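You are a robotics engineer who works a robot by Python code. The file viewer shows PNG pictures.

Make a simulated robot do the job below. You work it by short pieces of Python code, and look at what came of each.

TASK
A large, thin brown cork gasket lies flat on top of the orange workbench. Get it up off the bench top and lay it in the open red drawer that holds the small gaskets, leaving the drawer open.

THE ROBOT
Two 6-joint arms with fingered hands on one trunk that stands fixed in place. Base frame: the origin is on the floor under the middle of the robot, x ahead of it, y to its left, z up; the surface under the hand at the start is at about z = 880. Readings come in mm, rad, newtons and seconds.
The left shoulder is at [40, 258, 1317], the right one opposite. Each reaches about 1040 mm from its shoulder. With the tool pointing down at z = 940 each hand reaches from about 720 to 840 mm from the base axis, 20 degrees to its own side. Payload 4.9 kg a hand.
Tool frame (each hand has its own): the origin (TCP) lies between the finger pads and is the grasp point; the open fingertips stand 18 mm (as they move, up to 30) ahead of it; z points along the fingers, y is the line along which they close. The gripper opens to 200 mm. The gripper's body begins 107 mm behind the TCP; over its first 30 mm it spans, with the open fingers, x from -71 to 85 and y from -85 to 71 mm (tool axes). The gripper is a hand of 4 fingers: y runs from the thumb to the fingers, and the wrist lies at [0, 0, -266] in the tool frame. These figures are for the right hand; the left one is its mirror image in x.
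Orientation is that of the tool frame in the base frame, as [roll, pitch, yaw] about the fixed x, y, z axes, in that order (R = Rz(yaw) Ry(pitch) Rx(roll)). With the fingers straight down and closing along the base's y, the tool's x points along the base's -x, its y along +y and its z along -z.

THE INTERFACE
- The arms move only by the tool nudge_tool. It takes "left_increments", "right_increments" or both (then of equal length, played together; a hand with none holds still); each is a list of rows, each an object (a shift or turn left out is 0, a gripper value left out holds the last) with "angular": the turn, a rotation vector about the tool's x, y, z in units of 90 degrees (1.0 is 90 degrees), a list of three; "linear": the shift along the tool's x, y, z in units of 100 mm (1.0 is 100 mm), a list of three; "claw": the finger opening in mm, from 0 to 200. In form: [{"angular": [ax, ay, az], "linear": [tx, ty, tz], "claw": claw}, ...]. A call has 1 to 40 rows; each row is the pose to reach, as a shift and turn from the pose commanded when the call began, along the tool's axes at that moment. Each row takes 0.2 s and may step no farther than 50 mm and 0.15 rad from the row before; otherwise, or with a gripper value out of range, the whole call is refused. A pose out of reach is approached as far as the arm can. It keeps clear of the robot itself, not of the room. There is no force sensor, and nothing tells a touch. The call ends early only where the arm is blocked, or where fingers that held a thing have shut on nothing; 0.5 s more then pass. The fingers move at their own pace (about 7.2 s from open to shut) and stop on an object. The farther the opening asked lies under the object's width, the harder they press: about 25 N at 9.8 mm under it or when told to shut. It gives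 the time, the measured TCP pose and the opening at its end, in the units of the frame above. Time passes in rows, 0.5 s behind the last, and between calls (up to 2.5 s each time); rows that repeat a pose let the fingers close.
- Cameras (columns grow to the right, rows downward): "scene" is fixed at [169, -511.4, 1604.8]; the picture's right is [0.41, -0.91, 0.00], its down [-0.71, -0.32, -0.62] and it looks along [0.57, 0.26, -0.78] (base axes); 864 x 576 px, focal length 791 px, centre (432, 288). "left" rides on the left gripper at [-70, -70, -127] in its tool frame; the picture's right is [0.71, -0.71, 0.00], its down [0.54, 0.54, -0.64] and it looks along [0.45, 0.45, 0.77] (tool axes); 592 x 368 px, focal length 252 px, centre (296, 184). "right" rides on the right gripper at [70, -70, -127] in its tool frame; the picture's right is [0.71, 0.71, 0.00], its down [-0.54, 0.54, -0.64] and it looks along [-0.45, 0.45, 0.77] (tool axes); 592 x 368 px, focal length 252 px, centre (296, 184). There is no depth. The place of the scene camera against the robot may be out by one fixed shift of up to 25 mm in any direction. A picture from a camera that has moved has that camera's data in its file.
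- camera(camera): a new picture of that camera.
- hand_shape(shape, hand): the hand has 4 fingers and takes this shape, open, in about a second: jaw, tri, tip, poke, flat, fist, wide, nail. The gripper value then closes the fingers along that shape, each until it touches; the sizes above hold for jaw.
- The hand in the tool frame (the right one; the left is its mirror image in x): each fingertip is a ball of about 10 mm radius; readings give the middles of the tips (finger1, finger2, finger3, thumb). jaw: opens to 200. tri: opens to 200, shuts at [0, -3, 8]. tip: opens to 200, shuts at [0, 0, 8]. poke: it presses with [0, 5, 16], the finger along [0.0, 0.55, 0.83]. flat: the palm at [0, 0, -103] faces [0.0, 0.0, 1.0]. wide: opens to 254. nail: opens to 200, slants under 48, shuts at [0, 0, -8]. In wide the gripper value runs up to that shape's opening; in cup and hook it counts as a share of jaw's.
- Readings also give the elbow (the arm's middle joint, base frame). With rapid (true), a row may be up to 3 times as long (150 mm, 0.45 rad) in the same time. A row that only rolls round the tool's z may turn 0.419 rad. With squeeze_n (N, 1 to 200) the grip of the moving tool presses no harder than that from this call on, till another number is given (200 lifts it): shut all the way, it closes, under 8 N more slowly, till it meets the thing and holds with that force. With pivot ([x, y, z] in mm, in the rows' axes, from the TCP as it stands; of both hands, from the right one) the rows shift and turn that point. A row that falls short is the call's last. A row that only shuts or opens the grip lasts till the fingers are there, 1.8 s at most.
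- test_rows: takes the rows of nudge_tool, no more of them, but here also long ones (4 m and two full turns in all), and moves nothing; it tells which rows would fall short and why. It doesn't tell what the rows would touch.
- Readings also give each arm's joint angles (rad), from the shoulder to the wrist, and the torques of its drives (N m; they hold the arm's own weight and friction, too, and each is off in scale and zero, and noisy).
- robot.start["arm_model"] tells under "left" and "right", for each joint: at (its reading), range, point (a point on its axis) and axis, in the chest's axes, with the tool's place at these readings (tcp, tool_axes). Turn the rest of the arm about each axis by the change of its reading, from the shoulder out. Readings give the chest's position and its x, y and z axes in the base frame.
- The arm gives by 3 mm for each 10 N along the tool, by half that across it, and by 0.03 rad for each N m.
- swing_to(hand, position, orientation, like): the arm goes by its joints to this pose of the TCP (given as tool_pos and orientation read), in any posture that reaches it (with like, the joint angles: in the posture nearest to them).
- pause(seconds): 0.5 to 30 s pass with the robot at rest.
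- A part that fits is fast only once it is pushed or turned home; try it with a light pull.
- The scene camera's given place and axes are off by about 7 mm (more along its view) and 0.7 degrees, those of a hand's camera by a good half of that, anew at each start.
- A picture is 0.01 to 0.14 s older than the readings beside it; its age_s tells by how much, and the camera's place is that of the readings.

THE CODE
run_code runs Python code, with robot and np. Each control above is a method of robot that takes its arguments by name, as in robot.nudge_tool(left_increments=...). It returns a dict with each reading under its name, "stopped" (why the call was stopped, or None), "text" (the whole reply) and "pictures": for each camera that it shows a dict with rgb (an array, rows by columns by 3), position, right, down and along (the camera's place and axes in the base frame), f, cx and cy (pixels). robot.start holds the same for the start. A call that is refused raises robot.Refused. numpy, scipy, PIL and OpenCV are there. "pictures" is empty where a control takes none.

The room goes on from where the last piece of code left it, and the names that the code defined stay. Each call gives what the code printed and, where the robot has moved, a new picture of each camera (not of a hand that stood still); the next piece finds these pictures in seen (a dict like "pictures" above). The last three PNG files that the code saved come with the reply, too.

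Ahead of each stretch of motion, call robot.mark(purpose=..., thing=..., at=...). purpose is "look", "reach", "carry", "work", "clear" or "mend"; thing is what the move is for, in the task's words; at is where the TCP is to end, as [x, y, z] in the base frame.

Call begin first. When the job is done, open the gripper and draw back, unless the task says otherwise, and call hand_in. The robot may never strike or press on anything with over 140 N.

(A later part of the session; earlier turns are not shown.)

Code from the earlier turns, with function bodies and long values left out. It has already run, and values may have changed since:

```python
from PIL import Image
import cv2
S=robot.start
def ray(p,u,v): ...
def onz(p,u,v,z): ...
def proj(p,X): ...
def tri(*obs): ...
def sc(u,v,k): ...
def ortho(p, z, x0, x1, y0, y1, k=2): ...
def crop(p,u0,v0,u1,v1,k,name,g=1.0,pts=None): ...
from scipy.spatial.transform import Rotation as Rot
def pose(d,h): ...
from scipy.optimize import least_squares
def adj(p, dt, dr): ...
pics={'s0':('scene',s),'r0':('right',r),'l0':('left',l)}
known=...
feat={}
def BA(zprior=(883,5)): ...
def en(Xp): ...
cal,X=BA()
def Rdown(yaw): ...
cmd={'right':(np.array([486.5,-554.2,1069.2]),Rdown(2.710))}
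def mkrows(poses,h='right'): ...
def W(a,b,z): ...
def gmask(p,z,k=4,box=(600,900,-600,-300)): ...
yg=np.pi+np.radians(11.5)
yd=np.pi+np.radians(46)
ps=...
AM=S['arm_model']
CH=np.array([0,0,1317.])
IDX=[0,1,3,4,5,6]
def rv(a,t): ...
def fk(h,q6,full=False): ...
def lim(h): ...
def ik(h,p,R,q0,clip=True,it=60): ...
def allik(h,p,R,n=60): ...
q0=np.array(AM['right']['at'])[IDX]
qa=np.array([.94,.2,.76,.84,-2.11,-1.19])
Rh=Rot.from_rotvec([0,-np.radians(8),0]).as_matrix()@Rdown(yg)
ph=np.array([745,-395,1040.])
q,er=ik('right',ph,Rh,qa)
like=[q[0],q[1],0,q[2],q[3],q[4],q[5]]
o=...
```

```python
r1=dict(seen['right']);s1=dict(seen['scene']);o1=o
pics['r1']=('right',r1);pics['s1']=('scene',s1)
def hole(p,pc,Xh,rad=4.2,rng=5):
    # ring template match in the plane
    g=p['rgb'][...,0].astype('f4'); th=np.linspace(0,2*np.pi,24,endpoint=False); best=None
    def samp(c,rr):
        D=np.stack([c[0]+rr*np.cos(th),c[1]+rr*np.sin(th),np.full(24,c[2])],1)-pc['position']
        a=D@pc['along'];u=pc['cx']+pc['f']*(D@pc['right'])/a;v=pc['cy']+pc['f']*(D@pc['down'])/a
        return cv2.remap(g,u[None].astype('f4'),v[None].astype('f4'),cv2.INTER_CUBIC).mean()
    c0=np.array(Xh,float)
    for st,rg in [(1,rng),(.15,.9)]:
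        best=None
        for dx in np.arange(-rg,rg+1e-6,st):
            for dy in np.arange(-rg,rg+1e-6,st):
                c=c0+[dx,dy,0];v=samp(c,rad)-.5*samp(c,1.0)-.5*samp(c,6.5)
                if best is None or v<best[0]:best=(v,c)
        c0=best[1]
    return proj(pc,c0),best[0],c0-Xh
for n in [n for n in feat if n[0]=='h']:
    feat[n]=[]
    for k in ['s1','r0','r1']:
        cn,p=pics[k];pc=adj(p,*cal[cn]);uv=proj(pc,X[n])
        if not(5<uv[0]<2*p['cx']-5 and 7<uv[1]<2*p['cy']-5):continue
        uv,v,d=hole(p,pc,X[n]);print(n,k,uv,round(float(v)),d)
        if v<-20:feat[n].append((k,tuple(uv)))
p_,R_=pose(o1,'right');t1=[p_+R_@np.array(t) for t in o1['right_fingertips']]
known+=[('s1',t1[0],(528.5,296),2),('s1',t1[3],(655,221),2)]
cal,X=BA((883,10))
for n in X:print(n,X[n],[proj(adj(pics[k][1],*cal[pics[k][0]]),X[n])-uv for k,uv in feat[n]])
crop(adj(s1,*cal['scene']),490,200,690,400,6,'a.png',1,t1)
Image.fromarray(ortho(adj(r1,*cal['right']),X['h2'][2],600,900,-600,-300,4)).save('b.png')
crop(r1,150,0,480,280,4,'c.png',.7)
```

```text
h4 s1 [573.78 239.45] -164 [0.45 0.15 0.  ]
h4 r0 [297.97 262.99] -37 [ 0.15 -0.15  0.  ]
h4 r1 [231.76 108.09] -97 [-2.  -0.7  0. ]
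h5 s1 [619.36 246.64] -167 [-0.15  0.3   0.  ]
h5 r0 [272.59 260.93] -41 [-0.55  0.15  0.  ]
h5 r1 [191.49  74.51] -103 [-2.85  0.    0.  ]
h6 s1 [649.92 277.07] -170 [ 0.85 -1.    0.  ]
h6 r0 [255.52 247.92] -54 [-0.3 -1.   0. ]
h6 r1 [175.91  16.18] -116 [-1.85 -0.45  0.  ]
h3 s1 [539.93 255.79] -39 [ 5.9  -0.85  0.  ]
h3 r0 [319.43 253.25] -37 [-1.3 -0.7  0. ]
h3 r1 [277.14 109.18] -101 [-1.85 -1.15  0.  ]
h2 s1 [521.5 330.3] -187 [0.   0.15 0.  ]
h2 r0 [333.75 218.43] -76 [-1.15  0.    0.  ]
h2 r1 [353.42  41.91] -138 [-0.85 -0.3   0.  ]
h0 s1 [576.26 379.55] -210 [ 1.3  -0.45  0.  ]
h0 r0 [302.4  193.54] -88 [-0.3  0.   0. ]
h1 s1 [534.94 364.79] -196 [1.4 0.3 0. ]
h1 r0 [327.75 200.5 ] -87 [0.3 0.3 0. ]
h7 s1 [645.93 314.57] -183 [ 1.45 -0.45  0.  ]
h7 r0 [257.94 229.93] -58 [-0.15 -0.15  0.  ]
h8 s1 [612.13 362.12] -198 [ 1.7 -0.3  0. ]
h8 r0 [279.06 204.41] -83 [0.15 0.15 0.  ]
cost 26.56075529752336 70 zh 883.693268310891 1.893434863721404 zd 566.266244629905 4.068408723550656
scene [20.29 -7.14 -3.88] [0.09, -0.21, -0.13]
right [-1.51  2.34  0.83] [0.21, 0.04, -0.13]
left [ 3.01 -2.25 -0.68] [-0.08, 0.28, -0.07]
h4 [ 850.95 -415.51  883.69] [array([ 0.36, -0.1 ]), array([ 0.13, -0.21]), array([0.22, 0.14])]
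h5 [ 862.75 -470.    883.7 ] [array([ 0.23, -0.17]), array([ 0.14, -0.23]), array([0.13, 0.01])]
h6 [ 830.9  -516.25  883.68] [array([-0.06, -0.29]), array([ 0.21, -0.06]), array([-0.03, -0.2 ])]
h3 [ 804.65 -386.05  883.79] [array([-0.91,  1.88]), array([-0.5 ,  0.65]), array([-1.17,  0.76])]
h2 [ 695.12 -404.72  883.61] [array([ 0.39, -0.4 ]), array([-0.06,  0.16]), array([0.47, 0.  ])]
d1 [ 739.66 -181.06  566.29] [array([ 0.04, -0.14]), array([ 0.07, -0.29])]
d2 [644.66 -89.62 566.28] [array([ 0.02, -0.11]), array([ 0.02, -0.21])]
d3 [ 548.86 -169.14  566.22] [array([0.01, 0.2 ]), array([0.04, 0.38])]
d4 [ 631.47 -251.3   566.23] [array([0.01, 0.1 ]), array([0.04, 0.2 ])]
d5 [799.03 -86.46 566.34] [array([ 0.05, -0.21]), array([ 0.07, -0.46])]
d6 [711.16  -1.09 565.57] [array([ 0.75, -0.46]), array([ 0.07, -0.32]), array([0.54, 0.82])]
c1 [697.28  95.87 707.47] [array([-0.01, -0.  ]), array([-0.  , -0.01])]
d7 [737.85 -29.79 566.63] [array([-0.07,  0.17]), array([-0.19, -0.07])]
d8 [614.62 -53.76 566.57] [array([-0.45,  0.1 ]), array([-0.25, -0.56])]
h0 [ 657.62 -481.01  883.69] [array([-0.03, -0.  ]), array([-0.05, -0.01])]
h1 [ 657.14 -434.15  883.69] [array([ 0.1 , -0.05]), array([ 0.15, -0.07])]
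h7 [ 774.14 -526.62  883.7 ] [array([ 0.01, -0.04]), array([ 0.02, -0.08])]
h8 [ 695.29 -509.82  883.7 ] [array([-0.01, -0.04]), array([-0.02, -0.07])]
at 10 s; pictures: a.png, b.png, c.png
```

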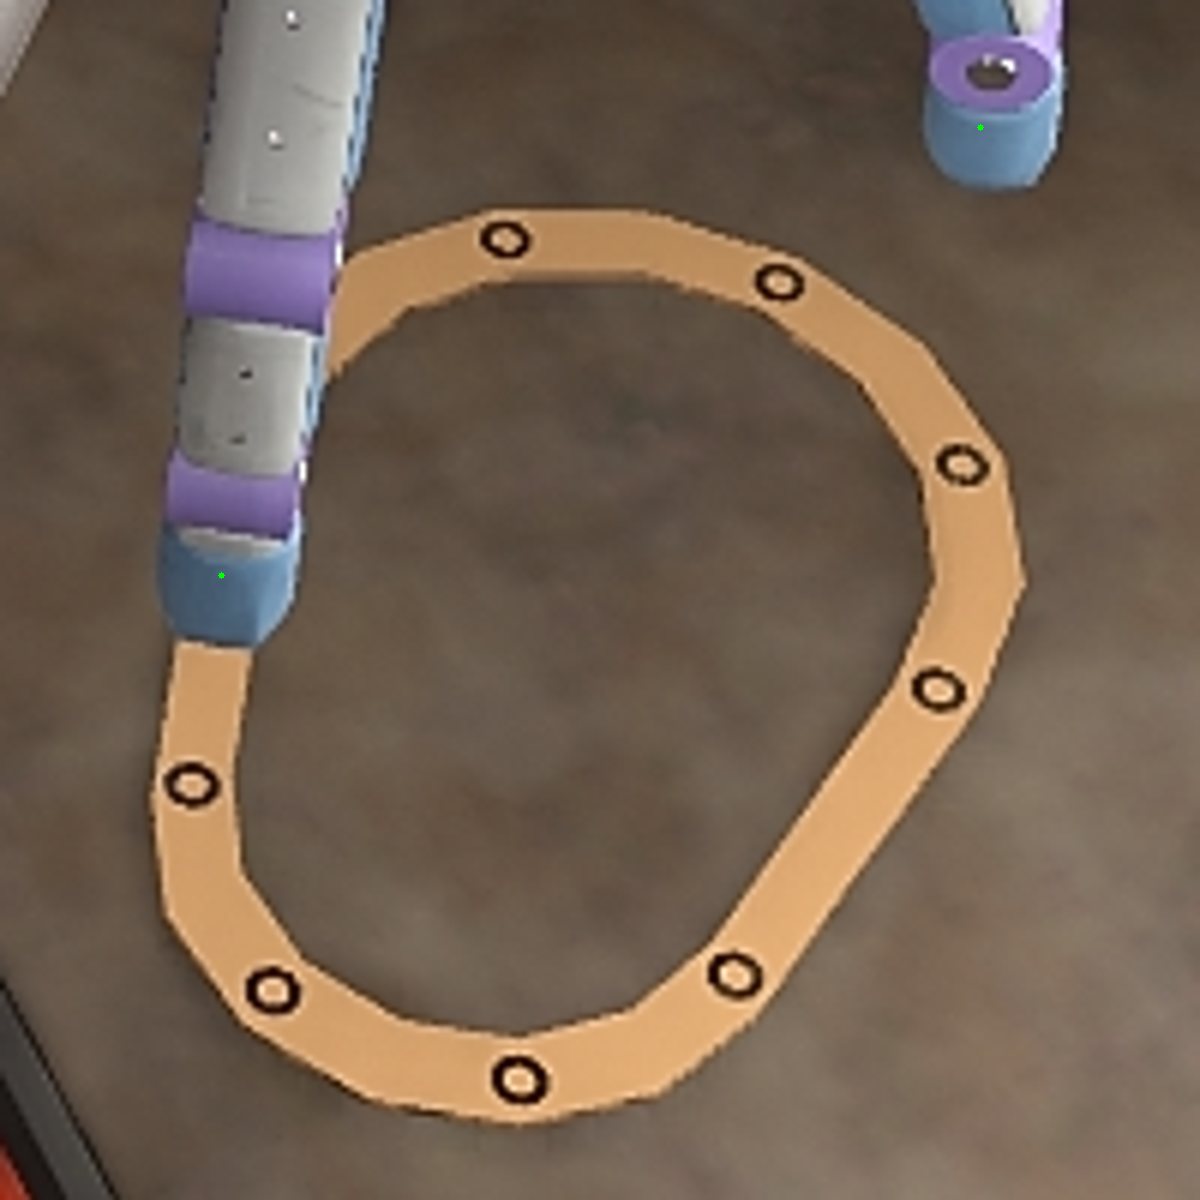

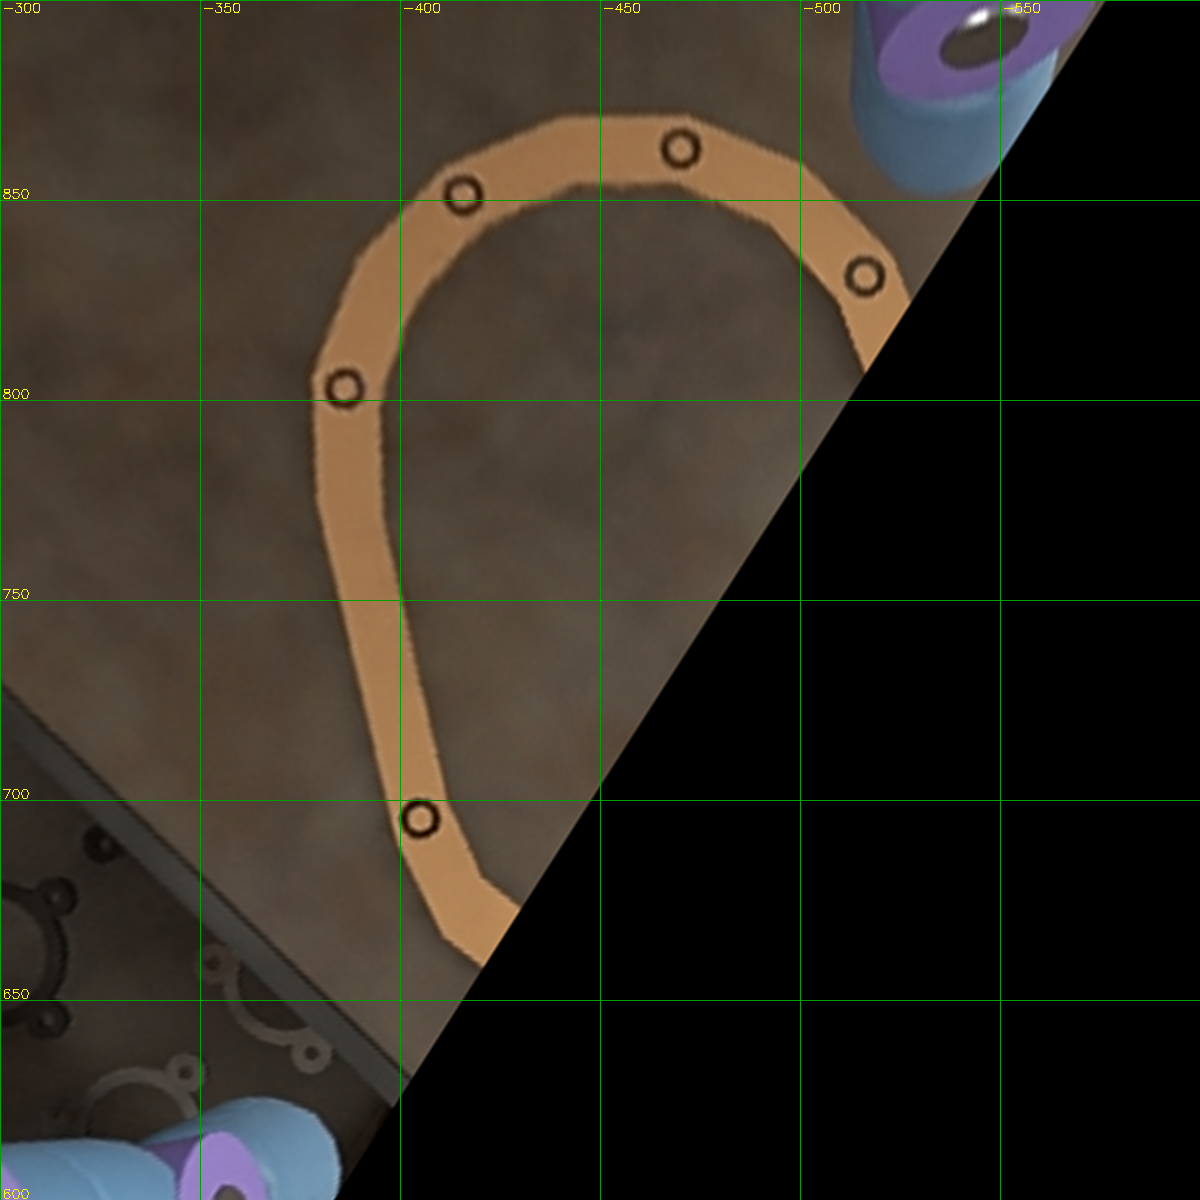

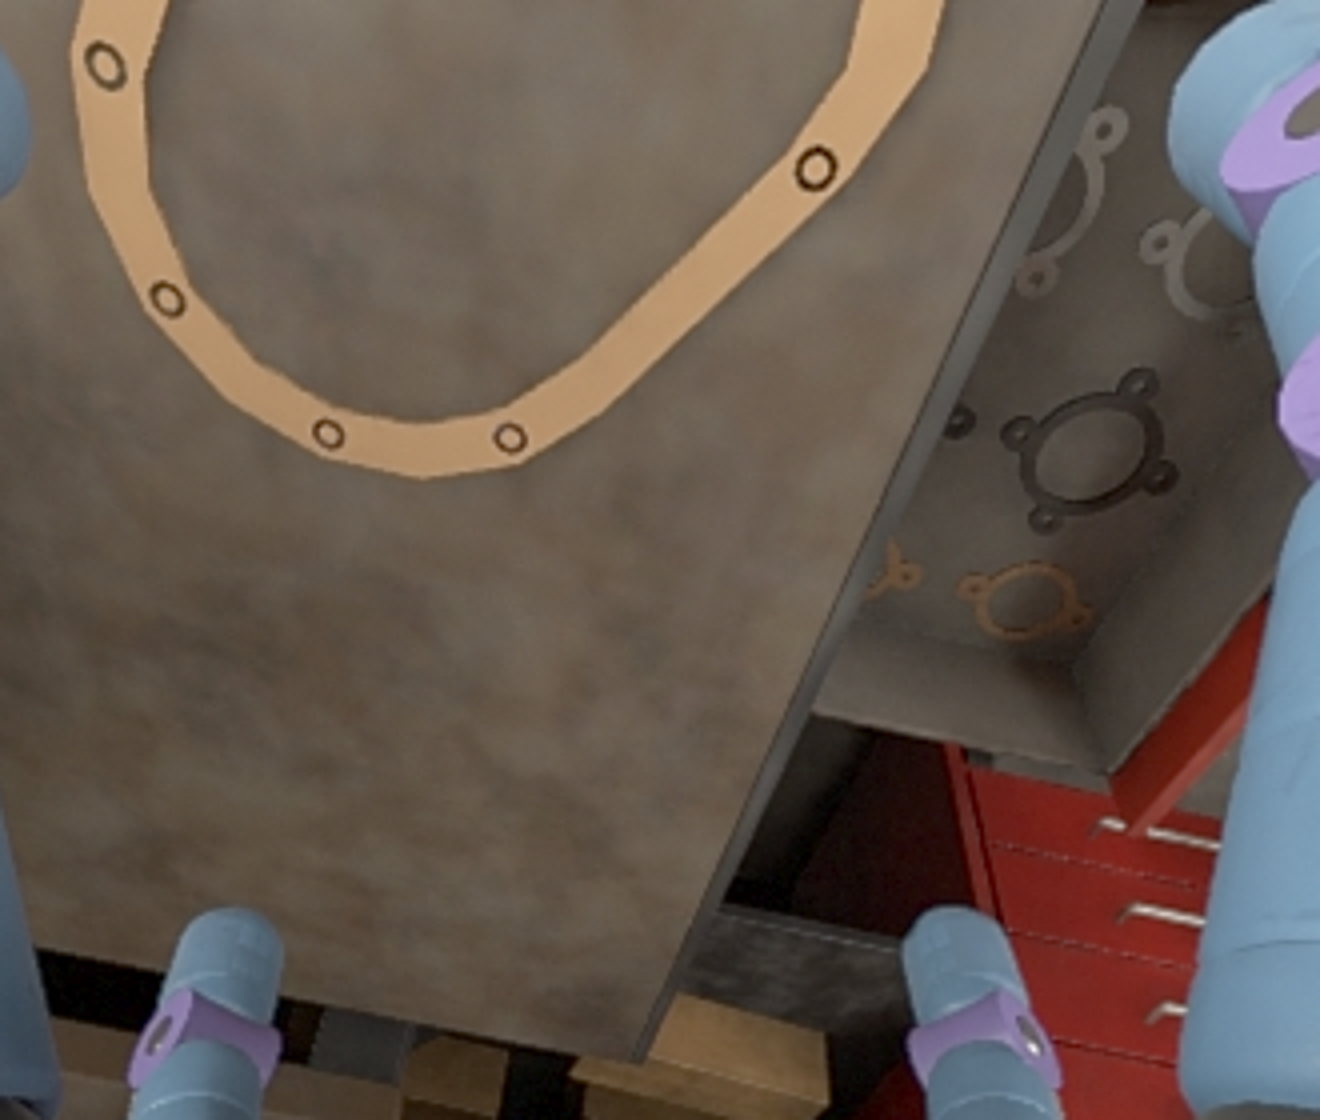

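```python
feat['h3']=[f for f in feat['h3'] if f[0]!='s1']+[('s0',sc(1076,518,2))]
from scipy.spatial.transform import Slerp
def line(p1,R1,n,claw=None,start=None,ease=True):
    p0,R0=start or cmd['right']; sl=Slerp([0,1],Rot.from_matrix([R0,R1])); out=[]
    for i in range(1,n+1):
        t=i/n
        if ease:t=.5*t+.5*(3*t*t-2*t**3)
        out.append((p0+(np.array(p1,float)-p0)*t,sl(min(t,1)).as_matrix(),claw))
    return out
def show(o):
    print('stopped',o['stopped'],'t',o['time'])
    for k in ['tool_pos','orientation','width','fingertips','joint angles','joint torques']:print(' ',k,o['right_'+k])
def go(poses,**kw):
    o=robot.nudge_tool(right_increments=mkrows(poses),**kw)
    cmd['right']=(np.array(poses[-1][0],float),poses[-1][1]);show(o);print('  cmd',cmd['right'][0])
    if o['stopped']:print(o['text'])
    return o
yg=np.pi+np.radians(12.6)
pg=np.array([746,-393.5,910.])
robot.mark(purpose='reach',thing='large cork gasket',at=pg.tolist())
o=robot.hand_shape(shape='nail',hand='right');show(o)
o2=go(line(pg,Rdown(yg),28,27))
```

```text
stopped None t 10.5
  tool_pos [745.0, -394.8, 1039.4]
  orientation [-3.114, 0.135, -2.939]
  width 199.8
  fingertips [[142.2, -0.4, -9.8], [0.4, 109.3, 8.1], [-141.7, 0.6, -10.0], [0.1, -109.7, 7.4]]
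  joint angles [0.939, 0.244, 0.0, 1.154, 1.227, -2.574, -0.834]
  joint torques [33.99, 4.15, -0.34, 12.23, -0.14, 0.4, -0.13]
stopped None t 16.5
  tool_pos [745.6, -394.2, 911.5]
  orientation [-3.138, -0.003, -2.921]
  width 26.9
  fingertips [[145.5, 0.0, -12.1], [-0.5, 22.9, -7.4], [-145.0, 0.2, -12.1], [0.2, -23.3, -8.3]]
  joint angles [0.939, 0.202, 0.0, 0.826, 0.906, -2.218, -1.143]
  joint torques [34.81, 3.87, -0.86, 13.06, -0.25, 0.18, -0.13]
  cmd [ 746.  -393.5  910. ]
at 17 s; pictures: scene, right
```

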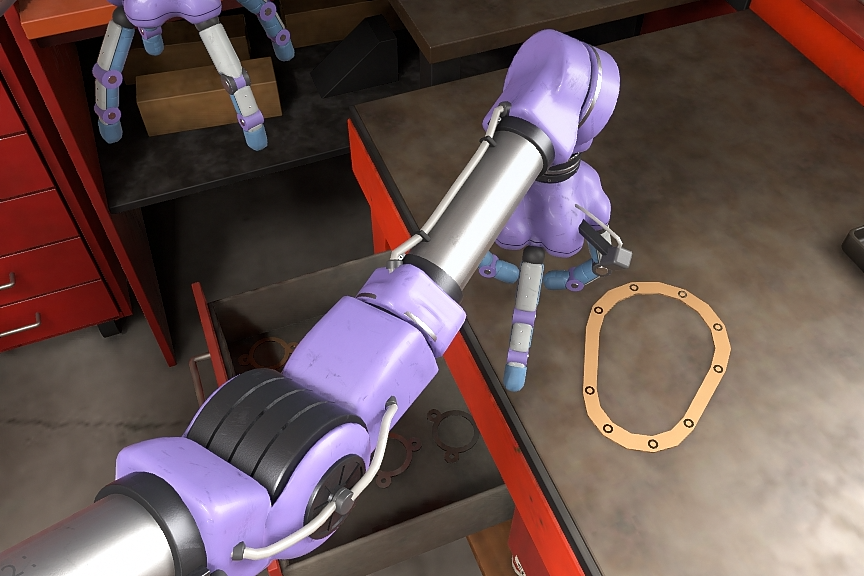

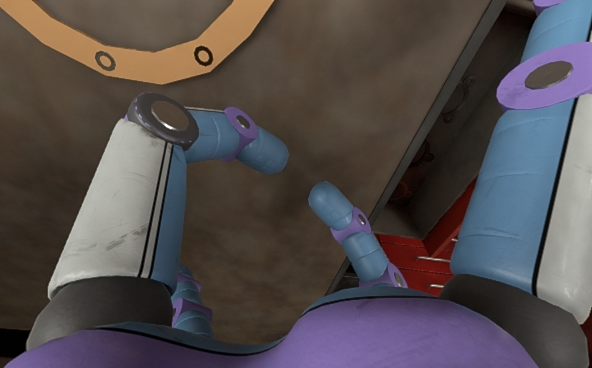

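```python
s2_=dict(seen['scene']);r2_=dict(seen['right'])
s3=robot.camera(camera='scene')['pictures']['scene'];o3=robot.camera(camera='right');r3=o3['pictures']['right']
print(o3['text'][:600])
cal,X=BA((883,10));zh=X['h2'][2]
sC=adj(s3,*cal['scene']);rC=adj(r3,*cal['right'])
H={}
for n,uv in dict(h3=(598,310),h4=(634,287),h5=(682,294),h6=(717,326),h7=(718,369),h8=(688,423),h0=(652,443),h1=(607,428),h2=(589,390)).items():
    uv1,v,d=hole(s3,sC,onz(sC,*uv,zh));uv2,_,_=hole(s2_,sC,onz(sC,*uv,zh));H[n]=onz(sC,*uv1,zh);print(n,uv1,uv1-uv2,H[n],H[n]-X[n])
for n,uv in dict(h3=(203,56),h4=(105,61)).items():
    uv1,v,d=hole(r3,rC,onz(rC,*uv,zh));print(n,uv1,onz(rC,*uv1,zh))
Image.fromarray(ortho(sC,zh,550,850,-680,-380,4)).save('a.png')
crop(r3,100,0,420,280,4,'c.png',.7)
```

```text
taken
cost 15.716756760795182 70 zh 882.7621631939588 1.8945749663504552 zd 565.9780410217795 4.068826241094796
scene [19.83 -7.32 -4.18] [0.09, -0.17, -0.13]
right [-1.34  2.19  1.25] [0.22, 0.03, -0.13]
left [ 3.01 -2.25 -0.71] [-0.08, 0.26, -0.09]
h3 [598.08 309.81] [0. 0.] [ 758.98 -474.67  882.73] [-44.29 -89.23  -0.02]
h4 [633.53 287.15] [0. 0.] [ 808.52 -502.88  882.73] [-43.11 -87.55  -0.04]
h5 [682.06 293.82] [0. 0.] [ 822.26 -557.36  882.73] [-41.18 -87.45  -0.05]
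h6 [717.33 326.72] [0. 0.] [ 791.74 -604.93  882.73] [-39.74 -88.68  -0.03]
h7 [717.86 368.41] [0. 0.] [ 735.84 -617.17  882.73] [-39.2  -90.53  -0.03]
h8 [688.21 422.82] [0. 0.] [ 656.1  -603.12  882.73] [-39.94 -93.34  -0.03]
h0 [652.56 443.62] [0. 0.] [ 617.36 -575.54  882.73] [-40.93 -94.64  -0.03]
h1 [607.52 428.2 ] [0. 0.] [ 615.42 -528.67  882.73] [-42.39 -94.7   -0.03]
h2 [589.31 389.99] [0. 0.] [ 651.66 -497.76  882.73] [-43.76 -93.23   0.  ]
h3 [202.8   55.36] [ 759.18 -473.8   882.73]
h4 [104.26  60.28] [ 808.99 -502.23  882.73]
at 17 s; pictures: a.png, c.png
```

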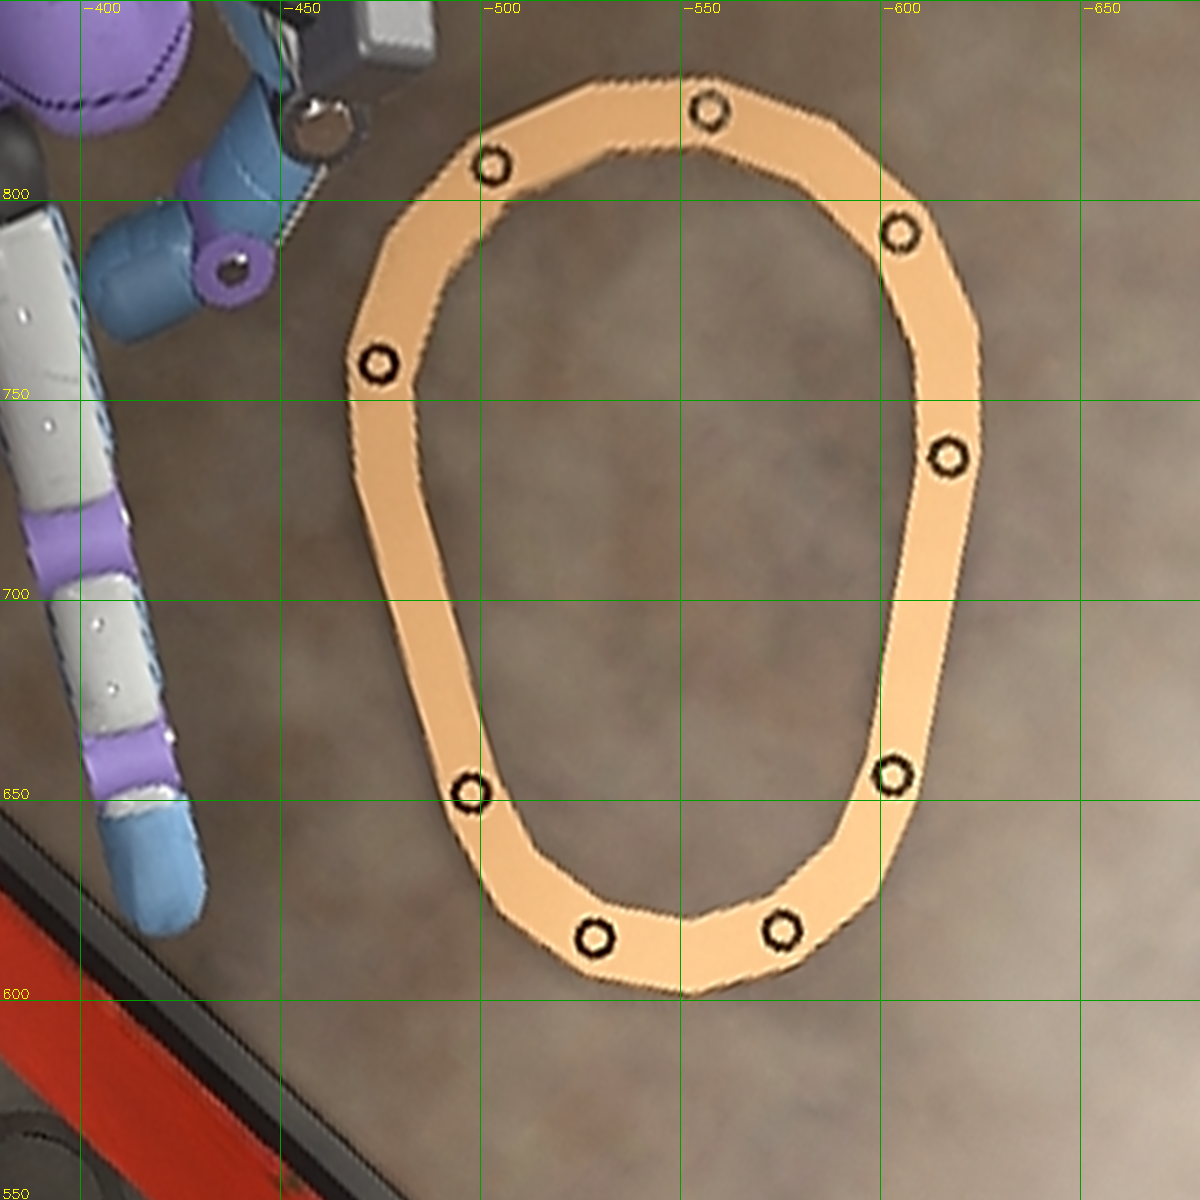

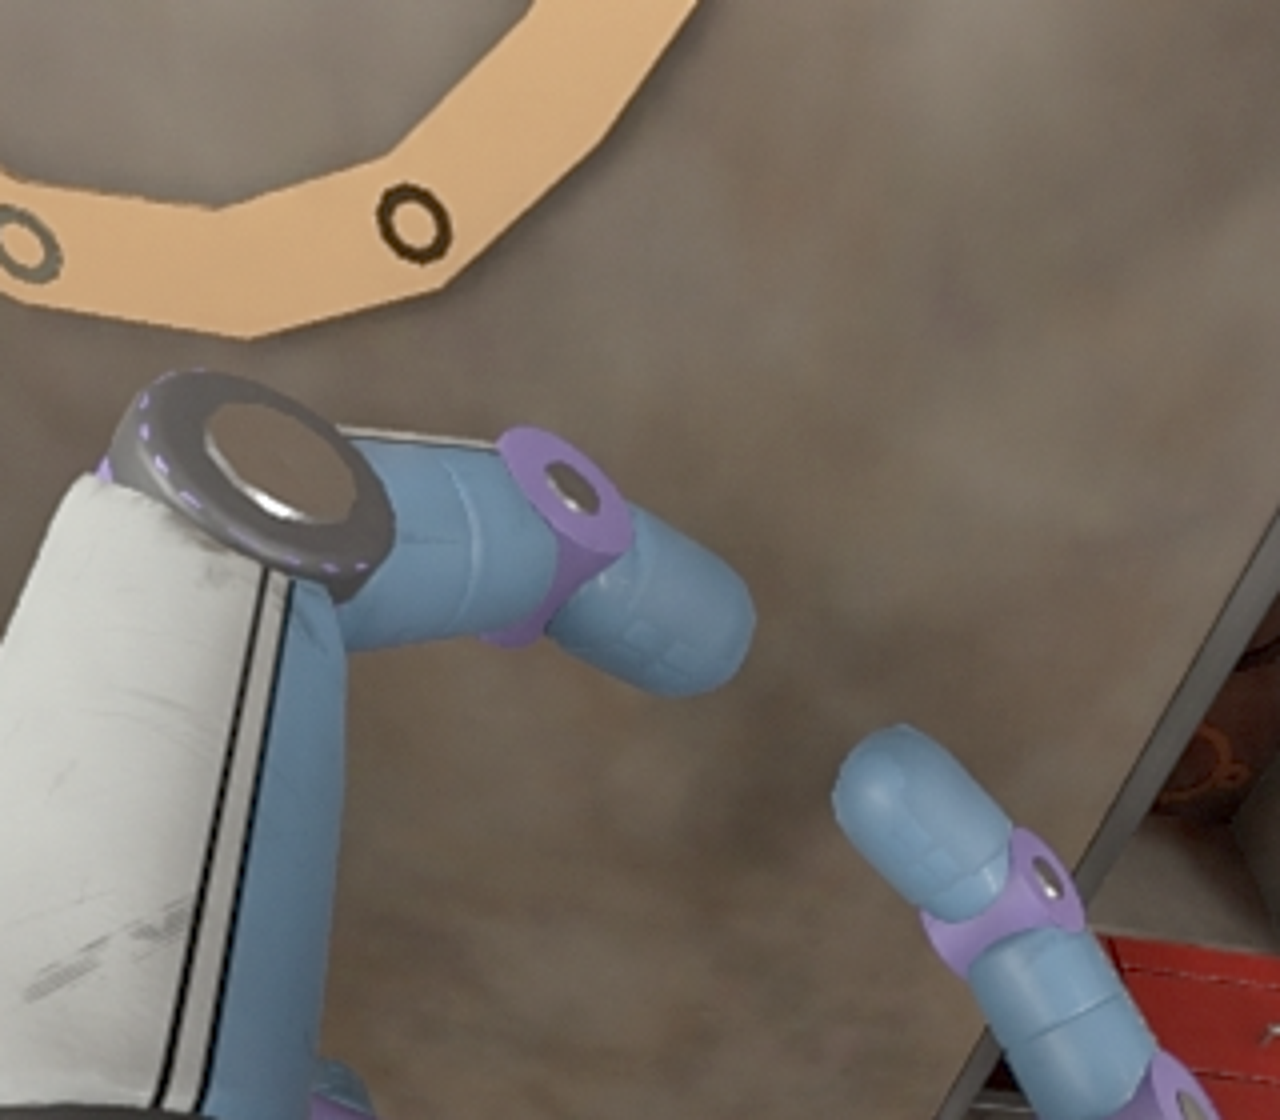

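```python
yg=np.pi+np.radians(14.6)
pg=np.array([703,-483.0,889.])
robot.mark(purpose='reach',thing='large cork gasket',at=pg.tolist())
ps_=line([pg[0],pg[1],910],Rdown(yg),6)
ps_=[(np.array([p[0],p[1],z]),R,c) for (p,R,c),z in zip(ps_,[909,907,905,902,899,895])]+[(np.array([pg[0],pg[1],891]),Rdown(yg),None),(pg,Rdown(yg),None)]
print(robot.test_rows(right_increments=mkrows(ps_))['text'])
o4=go(ps_)
```

```text
every row is in reach
right fingertips at the last pose, as now bent (base frame): [[563.0, -520.0, 901.0], [697.0, -461.0, 897.0], [843.0, -446.0, 901.0], [709.0, -505.0, 897.0]]
stopped None t 18.4
  tool_pos [703.2, -483.9, 888.6]
  orientation [3.14, -0.003, -2.892]
  width 26.9
  fingertips [[145.5, 0.0, -12.1], [-0.5, 22.9, -7.4], [-145.0, 0.2, -12.1], [0.2, -23.3, -8.3]]
  joint angles [0.824, 0.361, 0.0, 0.927, 1.044, -2.227, -1.244]
  joint torques [32.03, 6.93, -0.5, 12.57, -0.26, 0.3, -0.14]
  cmd [ 703. -483.  889.]
at 18 s; pictures: scene, right
```

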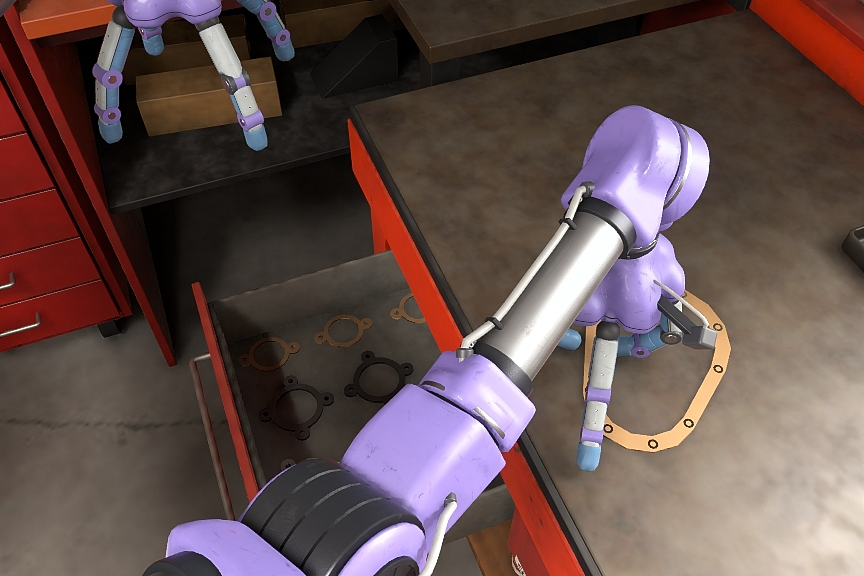

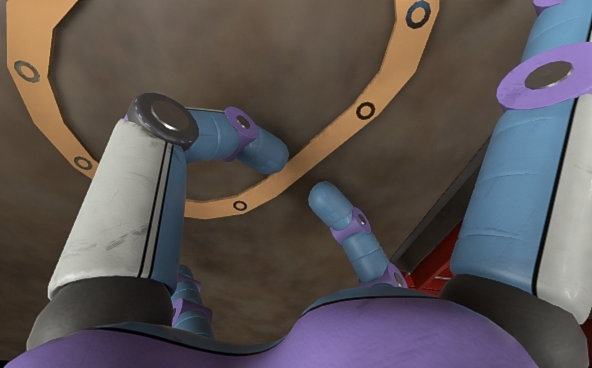

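```python
r4=dict(seen['right']);s4=dict(seen['scene'])
pics['r3']=('right',r3);pics['r4']=('right',r4);pics['s3']=('scene',s3)
for n in H:
    feat[n+'b']=[]
    for k in ['s3','r3','r4']:
        cn,p=pics[k];pc=adj(p,*cal[cn]);uv=proj(pc,H[n])
        if not(5<uv[0]<2*p['cx']-5 and 7<uv[1]<2*p['cy']-5):continue
        uv,v,d=hole(p,pc,H[n],rng=4);print(n,k,uv,round(float(v)),d)
        if v<-50:feat[n+'b'].append((k,tuple(uv)))
cal,X=BA((883,10));zh=X['h2'][2]
rC=adj(r4,*cal['right'])
p_,R_=pose(o4,'right');t4=[p_+R_@np.array(t) for t in o4['right_fingertips']]
crop(rC,220,100,380,250,7,'c.png',.8,t4+[[p_[0],p_[1],zh]])
Image.fromarray(ortho(rC,zh,630,780,-560,-410,7)).save('a.png')
```

```text
h3 s3 [598.08 309.81] -197 [0. 0. 0.]
h3 r3 [202.85  55.28] -151 [0.15 0.85 0.  ]
h3 r4 [239.58 205.41] -135 [1.3 0.3 0. ]
h4 s3 [633.53 287.15] -166 [0. 0. 0.]
h4 r3 [104.36  60.34] -112 [0.45 0.7  0.  ]
h4 r4 [158.76 205.33] -32 [ 3.9 -2.4  0. ]
h5 s3 [682.06 293.82] -141 [0. 0. 0.]
h5 r4 [ 82.26 162.68] -90 [1.55 0.15 0.  ]
h6 s3 [717.33 326.72] -176 [0. 0. 0.]
h6 r4 [25.52 70.93] -92 [1.6 0.  0. ]
h7 s3 [717.86 368.41] -204 [0. 0. 0.]
h8 s3 [688.21 422.82] -214 [0. 0. 0.]
h0 s3 [652.56 443.62] -217 [0. 0. 0.]
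h1 s3 [607.52 428.2 ] -233 [0. 0. 0.]
h1 r4 [416.75  15.79] -123 [1.3  0.85 0.  ]
h2 s3 [589.31 389.99] -217 [0. 0. 0.]
h2 r4 [365.12 110.57] -140 [0.85 0.45 0.  ]
cost 20.111781296870454 84 zh 882.2036059322435 1.295082727591917 zd 566.0474486247903 3.4298025917207755
scene [19.91 -7.18 -3.09] [0.12, -0.18, -0.23]
right [-1.65  1.65  1.93] [0.1, 0.06, -0.27]
left [ 2.98 -2.24 -0.79] [-0.06, 0.25, -0.12]
at 18 s; pictures: c.png, a.png
```

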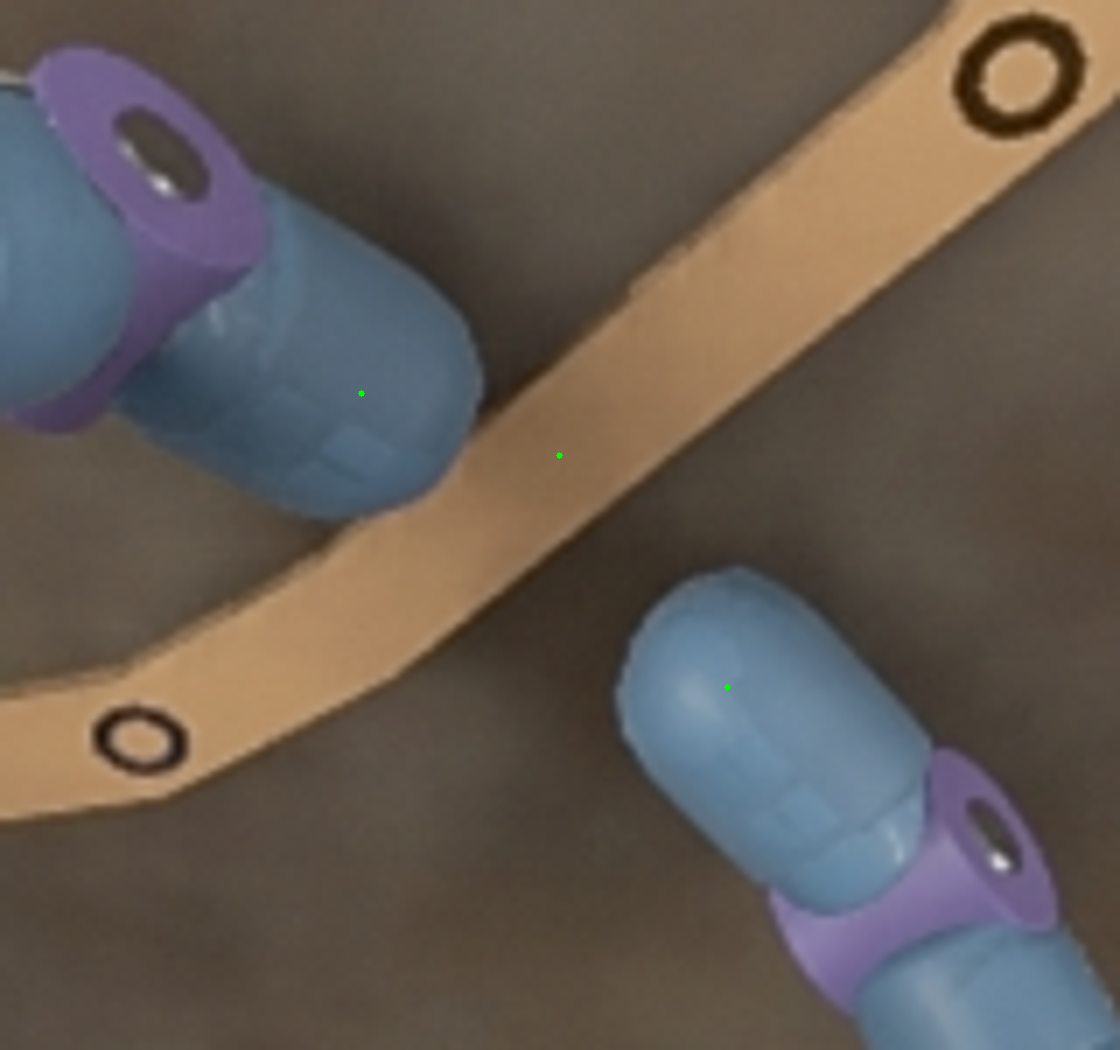

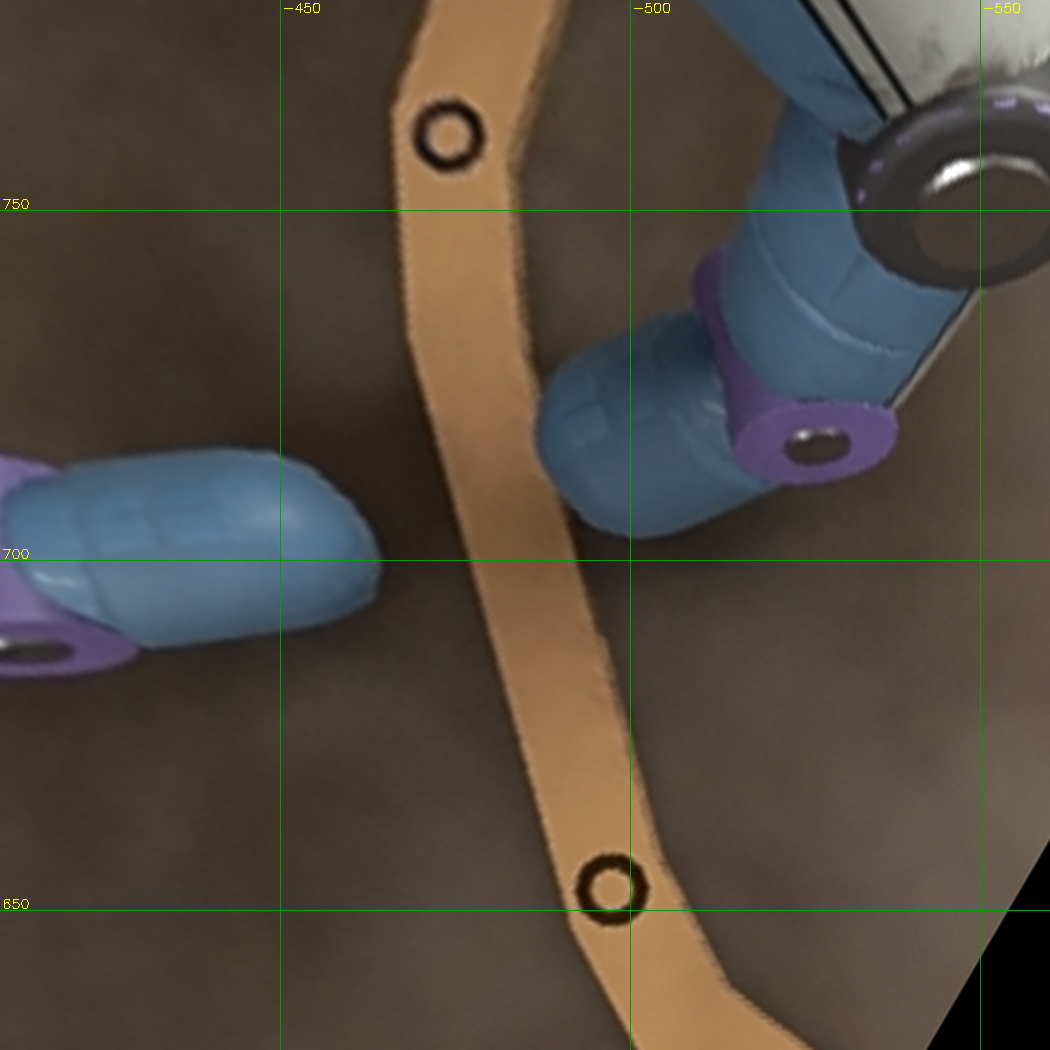

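```python
pg=np.array([703,-483.0,880.5])
robot.mark(purpose='reach',thing='large cork gasket',at=pg.tolist())
o5=go(line(pg,Rdown(yg),4))
r5=robot.camera(camera='right')['pictures']['right']
crop(r5,220,100,380,250,7,'c.png',.8)
```

```text
stopped None t 19.4
  tool_pos [704.3, -482.4, 882.2]
  orientation [3.14, -0.003, -2.89]
  width 27.0
  fingertips [[145.5, 0.0, -12.1], [-0.5, 22.9, -7.4], [-145.0, 0.2, -12.1], [0.2, -23.3, -8.3]]
  joint angles [0.826, 0.358, 0.0, 0.908, 1.021, -2.197, -1.267]
  joint torques [31.67, 6.24, -1.05, 12.82, -0.02, 0.29, -0.13]
  cmd [ 703.  -483.   880.5]
at 19 s; pictures: scene, right, c.png
```

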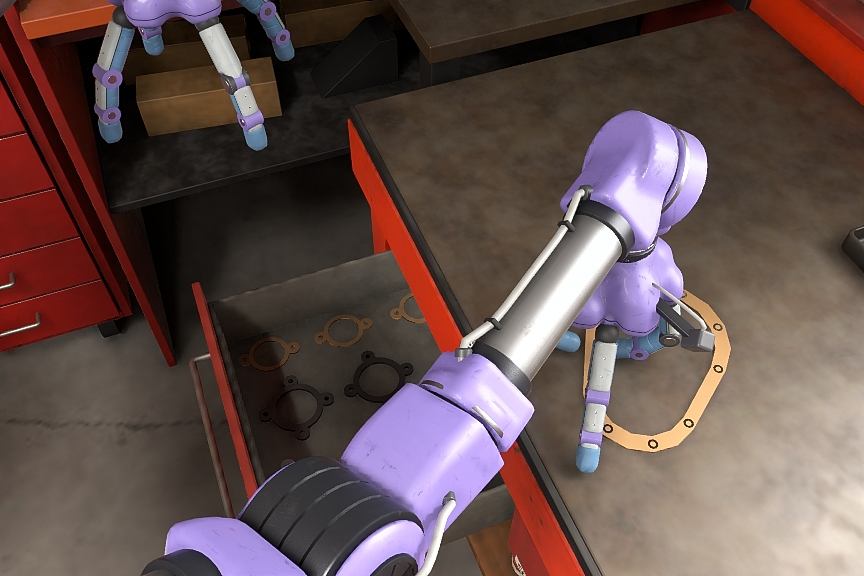

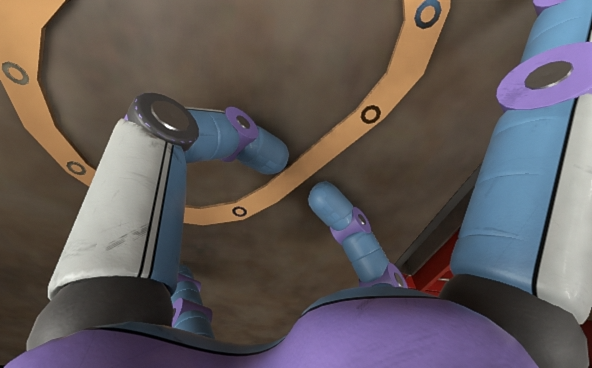

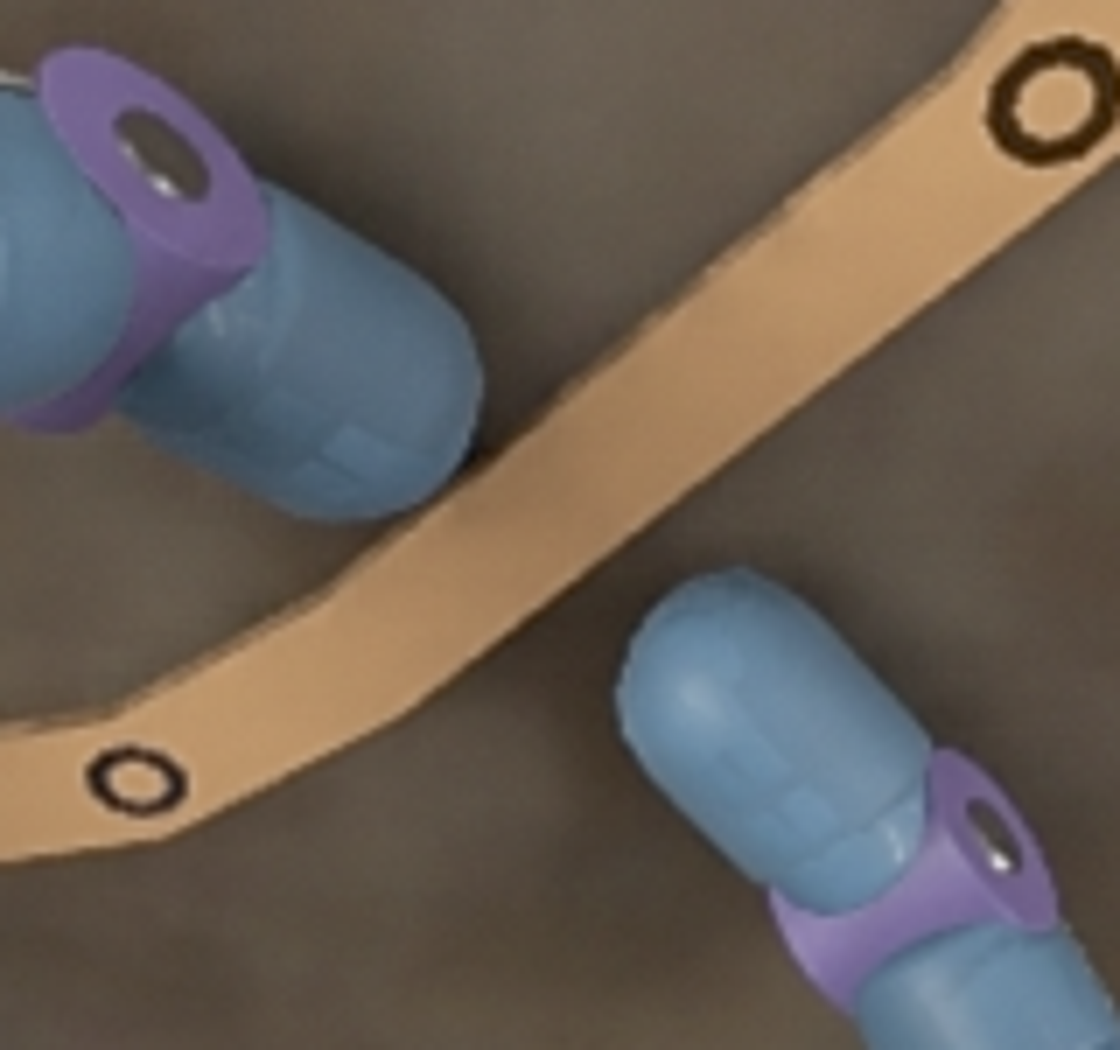

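```python
pg=np.array([703,-483.0,878.5])
robot.mark(purpose='reach',thing='large cork gasket',at=pg.tolist())
o6=go(line(pg,Rdown(yg),2))
r6=robot.camera(camera='right')['pictures']['right']
crop(r6,220,100,380,250,7,'c.png',.8)
def q6(o): return np.array(o['right_joint angles'])[IDX]
for oo,rr in [(o4,r4),(o5,r5),(o6,r6)]:
    pc=adj(rr,*cal['right']);obs=[]
    for n in ['h1b','h2b','h3b','h5b','h6b']:
        uv,v,d=hole(rr,pc,X[n],rng=3);obs.append((X[n],uv))
    f=lambda x:np.concatenate([proj(adj(pc,x[:3],x[3:]),a)-b for a,b in obs]+[x[3:]/.01])
    so=least_squares(f,np.zeros(6));print(fk('right',q6(oo))[0],oo['right_tool_pos'],adj(pc,so.x[:3],so.x[3:])['position'],so.cost)
```

```text
stopped None t 19.8
  tool_pos [703.9, -482.5, 881.8]
  orientation [3.141, 0.002, -2.89]
  width 27.5
  fingertips [[145.5, 0.0, -12.1], [-0.5, 22.9, -7.4], [-145.0, 0.2, -12.1], [0.2, -23.3, -8.3]]
  joint angles [0.822, 0.358, 0.0, 0.911, 1.021, -2.196, -1.267]
  joint torques [27.95, 7.14, -0.56, 11.52, -0.27, 0.3, -0.19]
  cmd [ 703.  -483.   878.5]
[ 702.94 -482.69  888.87] [703.2, -483.9, 888.6] [ 656.26 -567.75 1016.54] 0.3672091107026446
[ 704.52 -483.17  882.43] [704.3, -482.4, 882.2] [ 656.8  -566.28 1009.54] 2.7457990096318596
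[ 703.66 -482.95  880.93] [703.9, -482.5, 881.8] [ 656.93 -567.1  1009.46] 3.3074124130305735
at 20 s; pictures: scene, c.png
```

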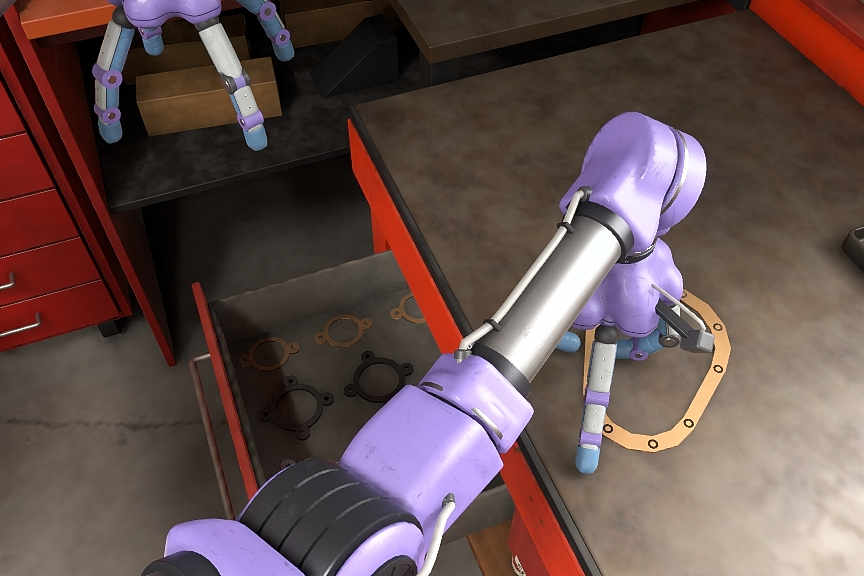

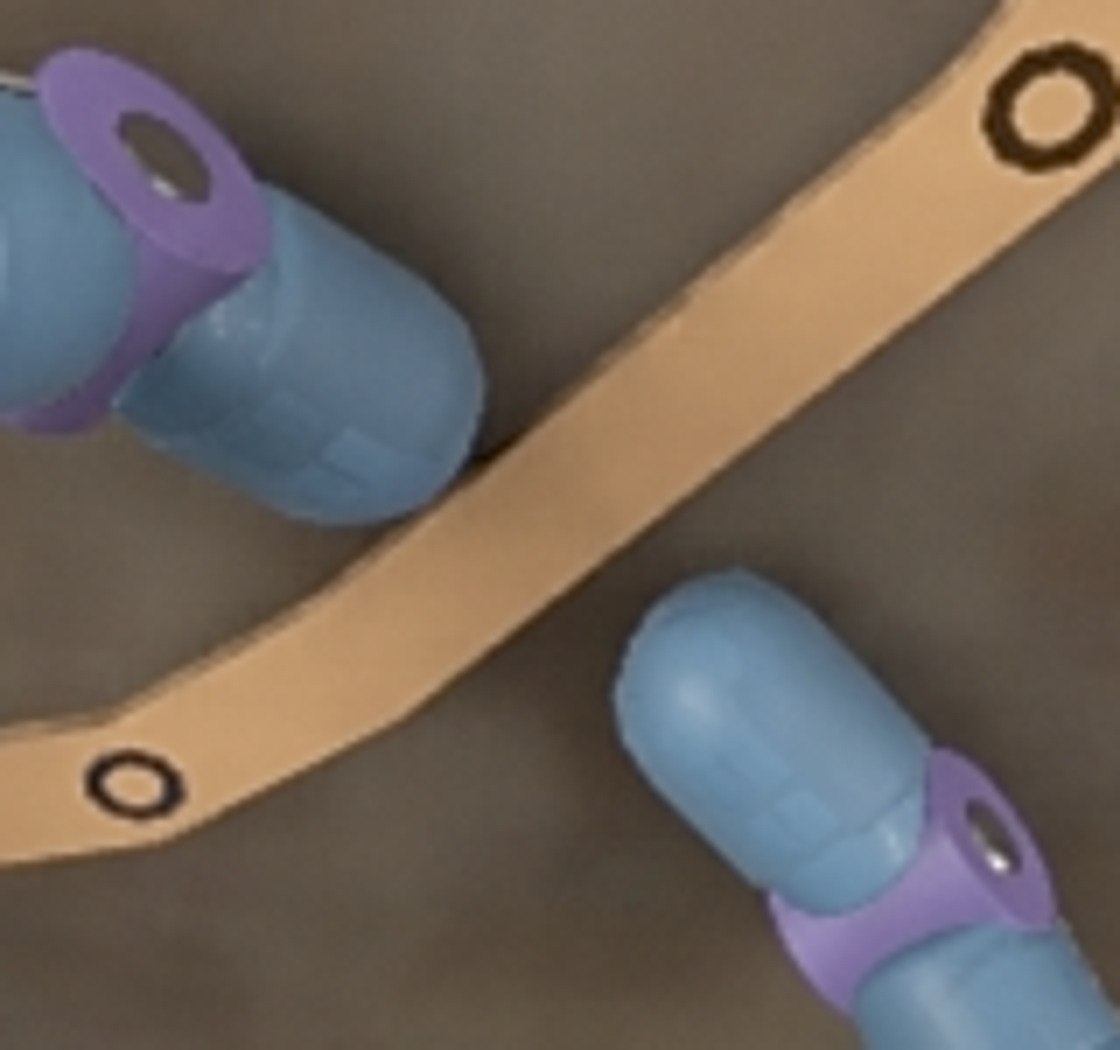

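```python
robot.mark(purpose='reach',thing='large cork gasket',at=[703,-483,882])
o7=go([(pg,Rdown(yg),0)],squeeze_n=5)
r7=robot.camera(camera='right')['pictures']['right']
crop(r7,220,100,380,250,7,'c.png',.8)
```

```text
stopped None t 21.6
  tool_pos [702.5, -484.0, 881.1]
  orientation [-3.14, -0.004, -2.889]
  width 8.7
  fingertips [[135.8, -0.1, -5.4], [-0.1, 14.6, -7.9], [-137.5, 0.2, -5.9], [-0.3, -13.9, -8.2]]
  joint angles [0.824, 0.358, 0.0, 0.909, 1.021, -2.203, -1.265]
  joint torques [27.94, 5.71, -0.68, 10.6, -0.07, 0.77, -0.13]
  cmd [ 703.  -483.   878.5]
at 22 s; pictures: scene, right, c.png
```

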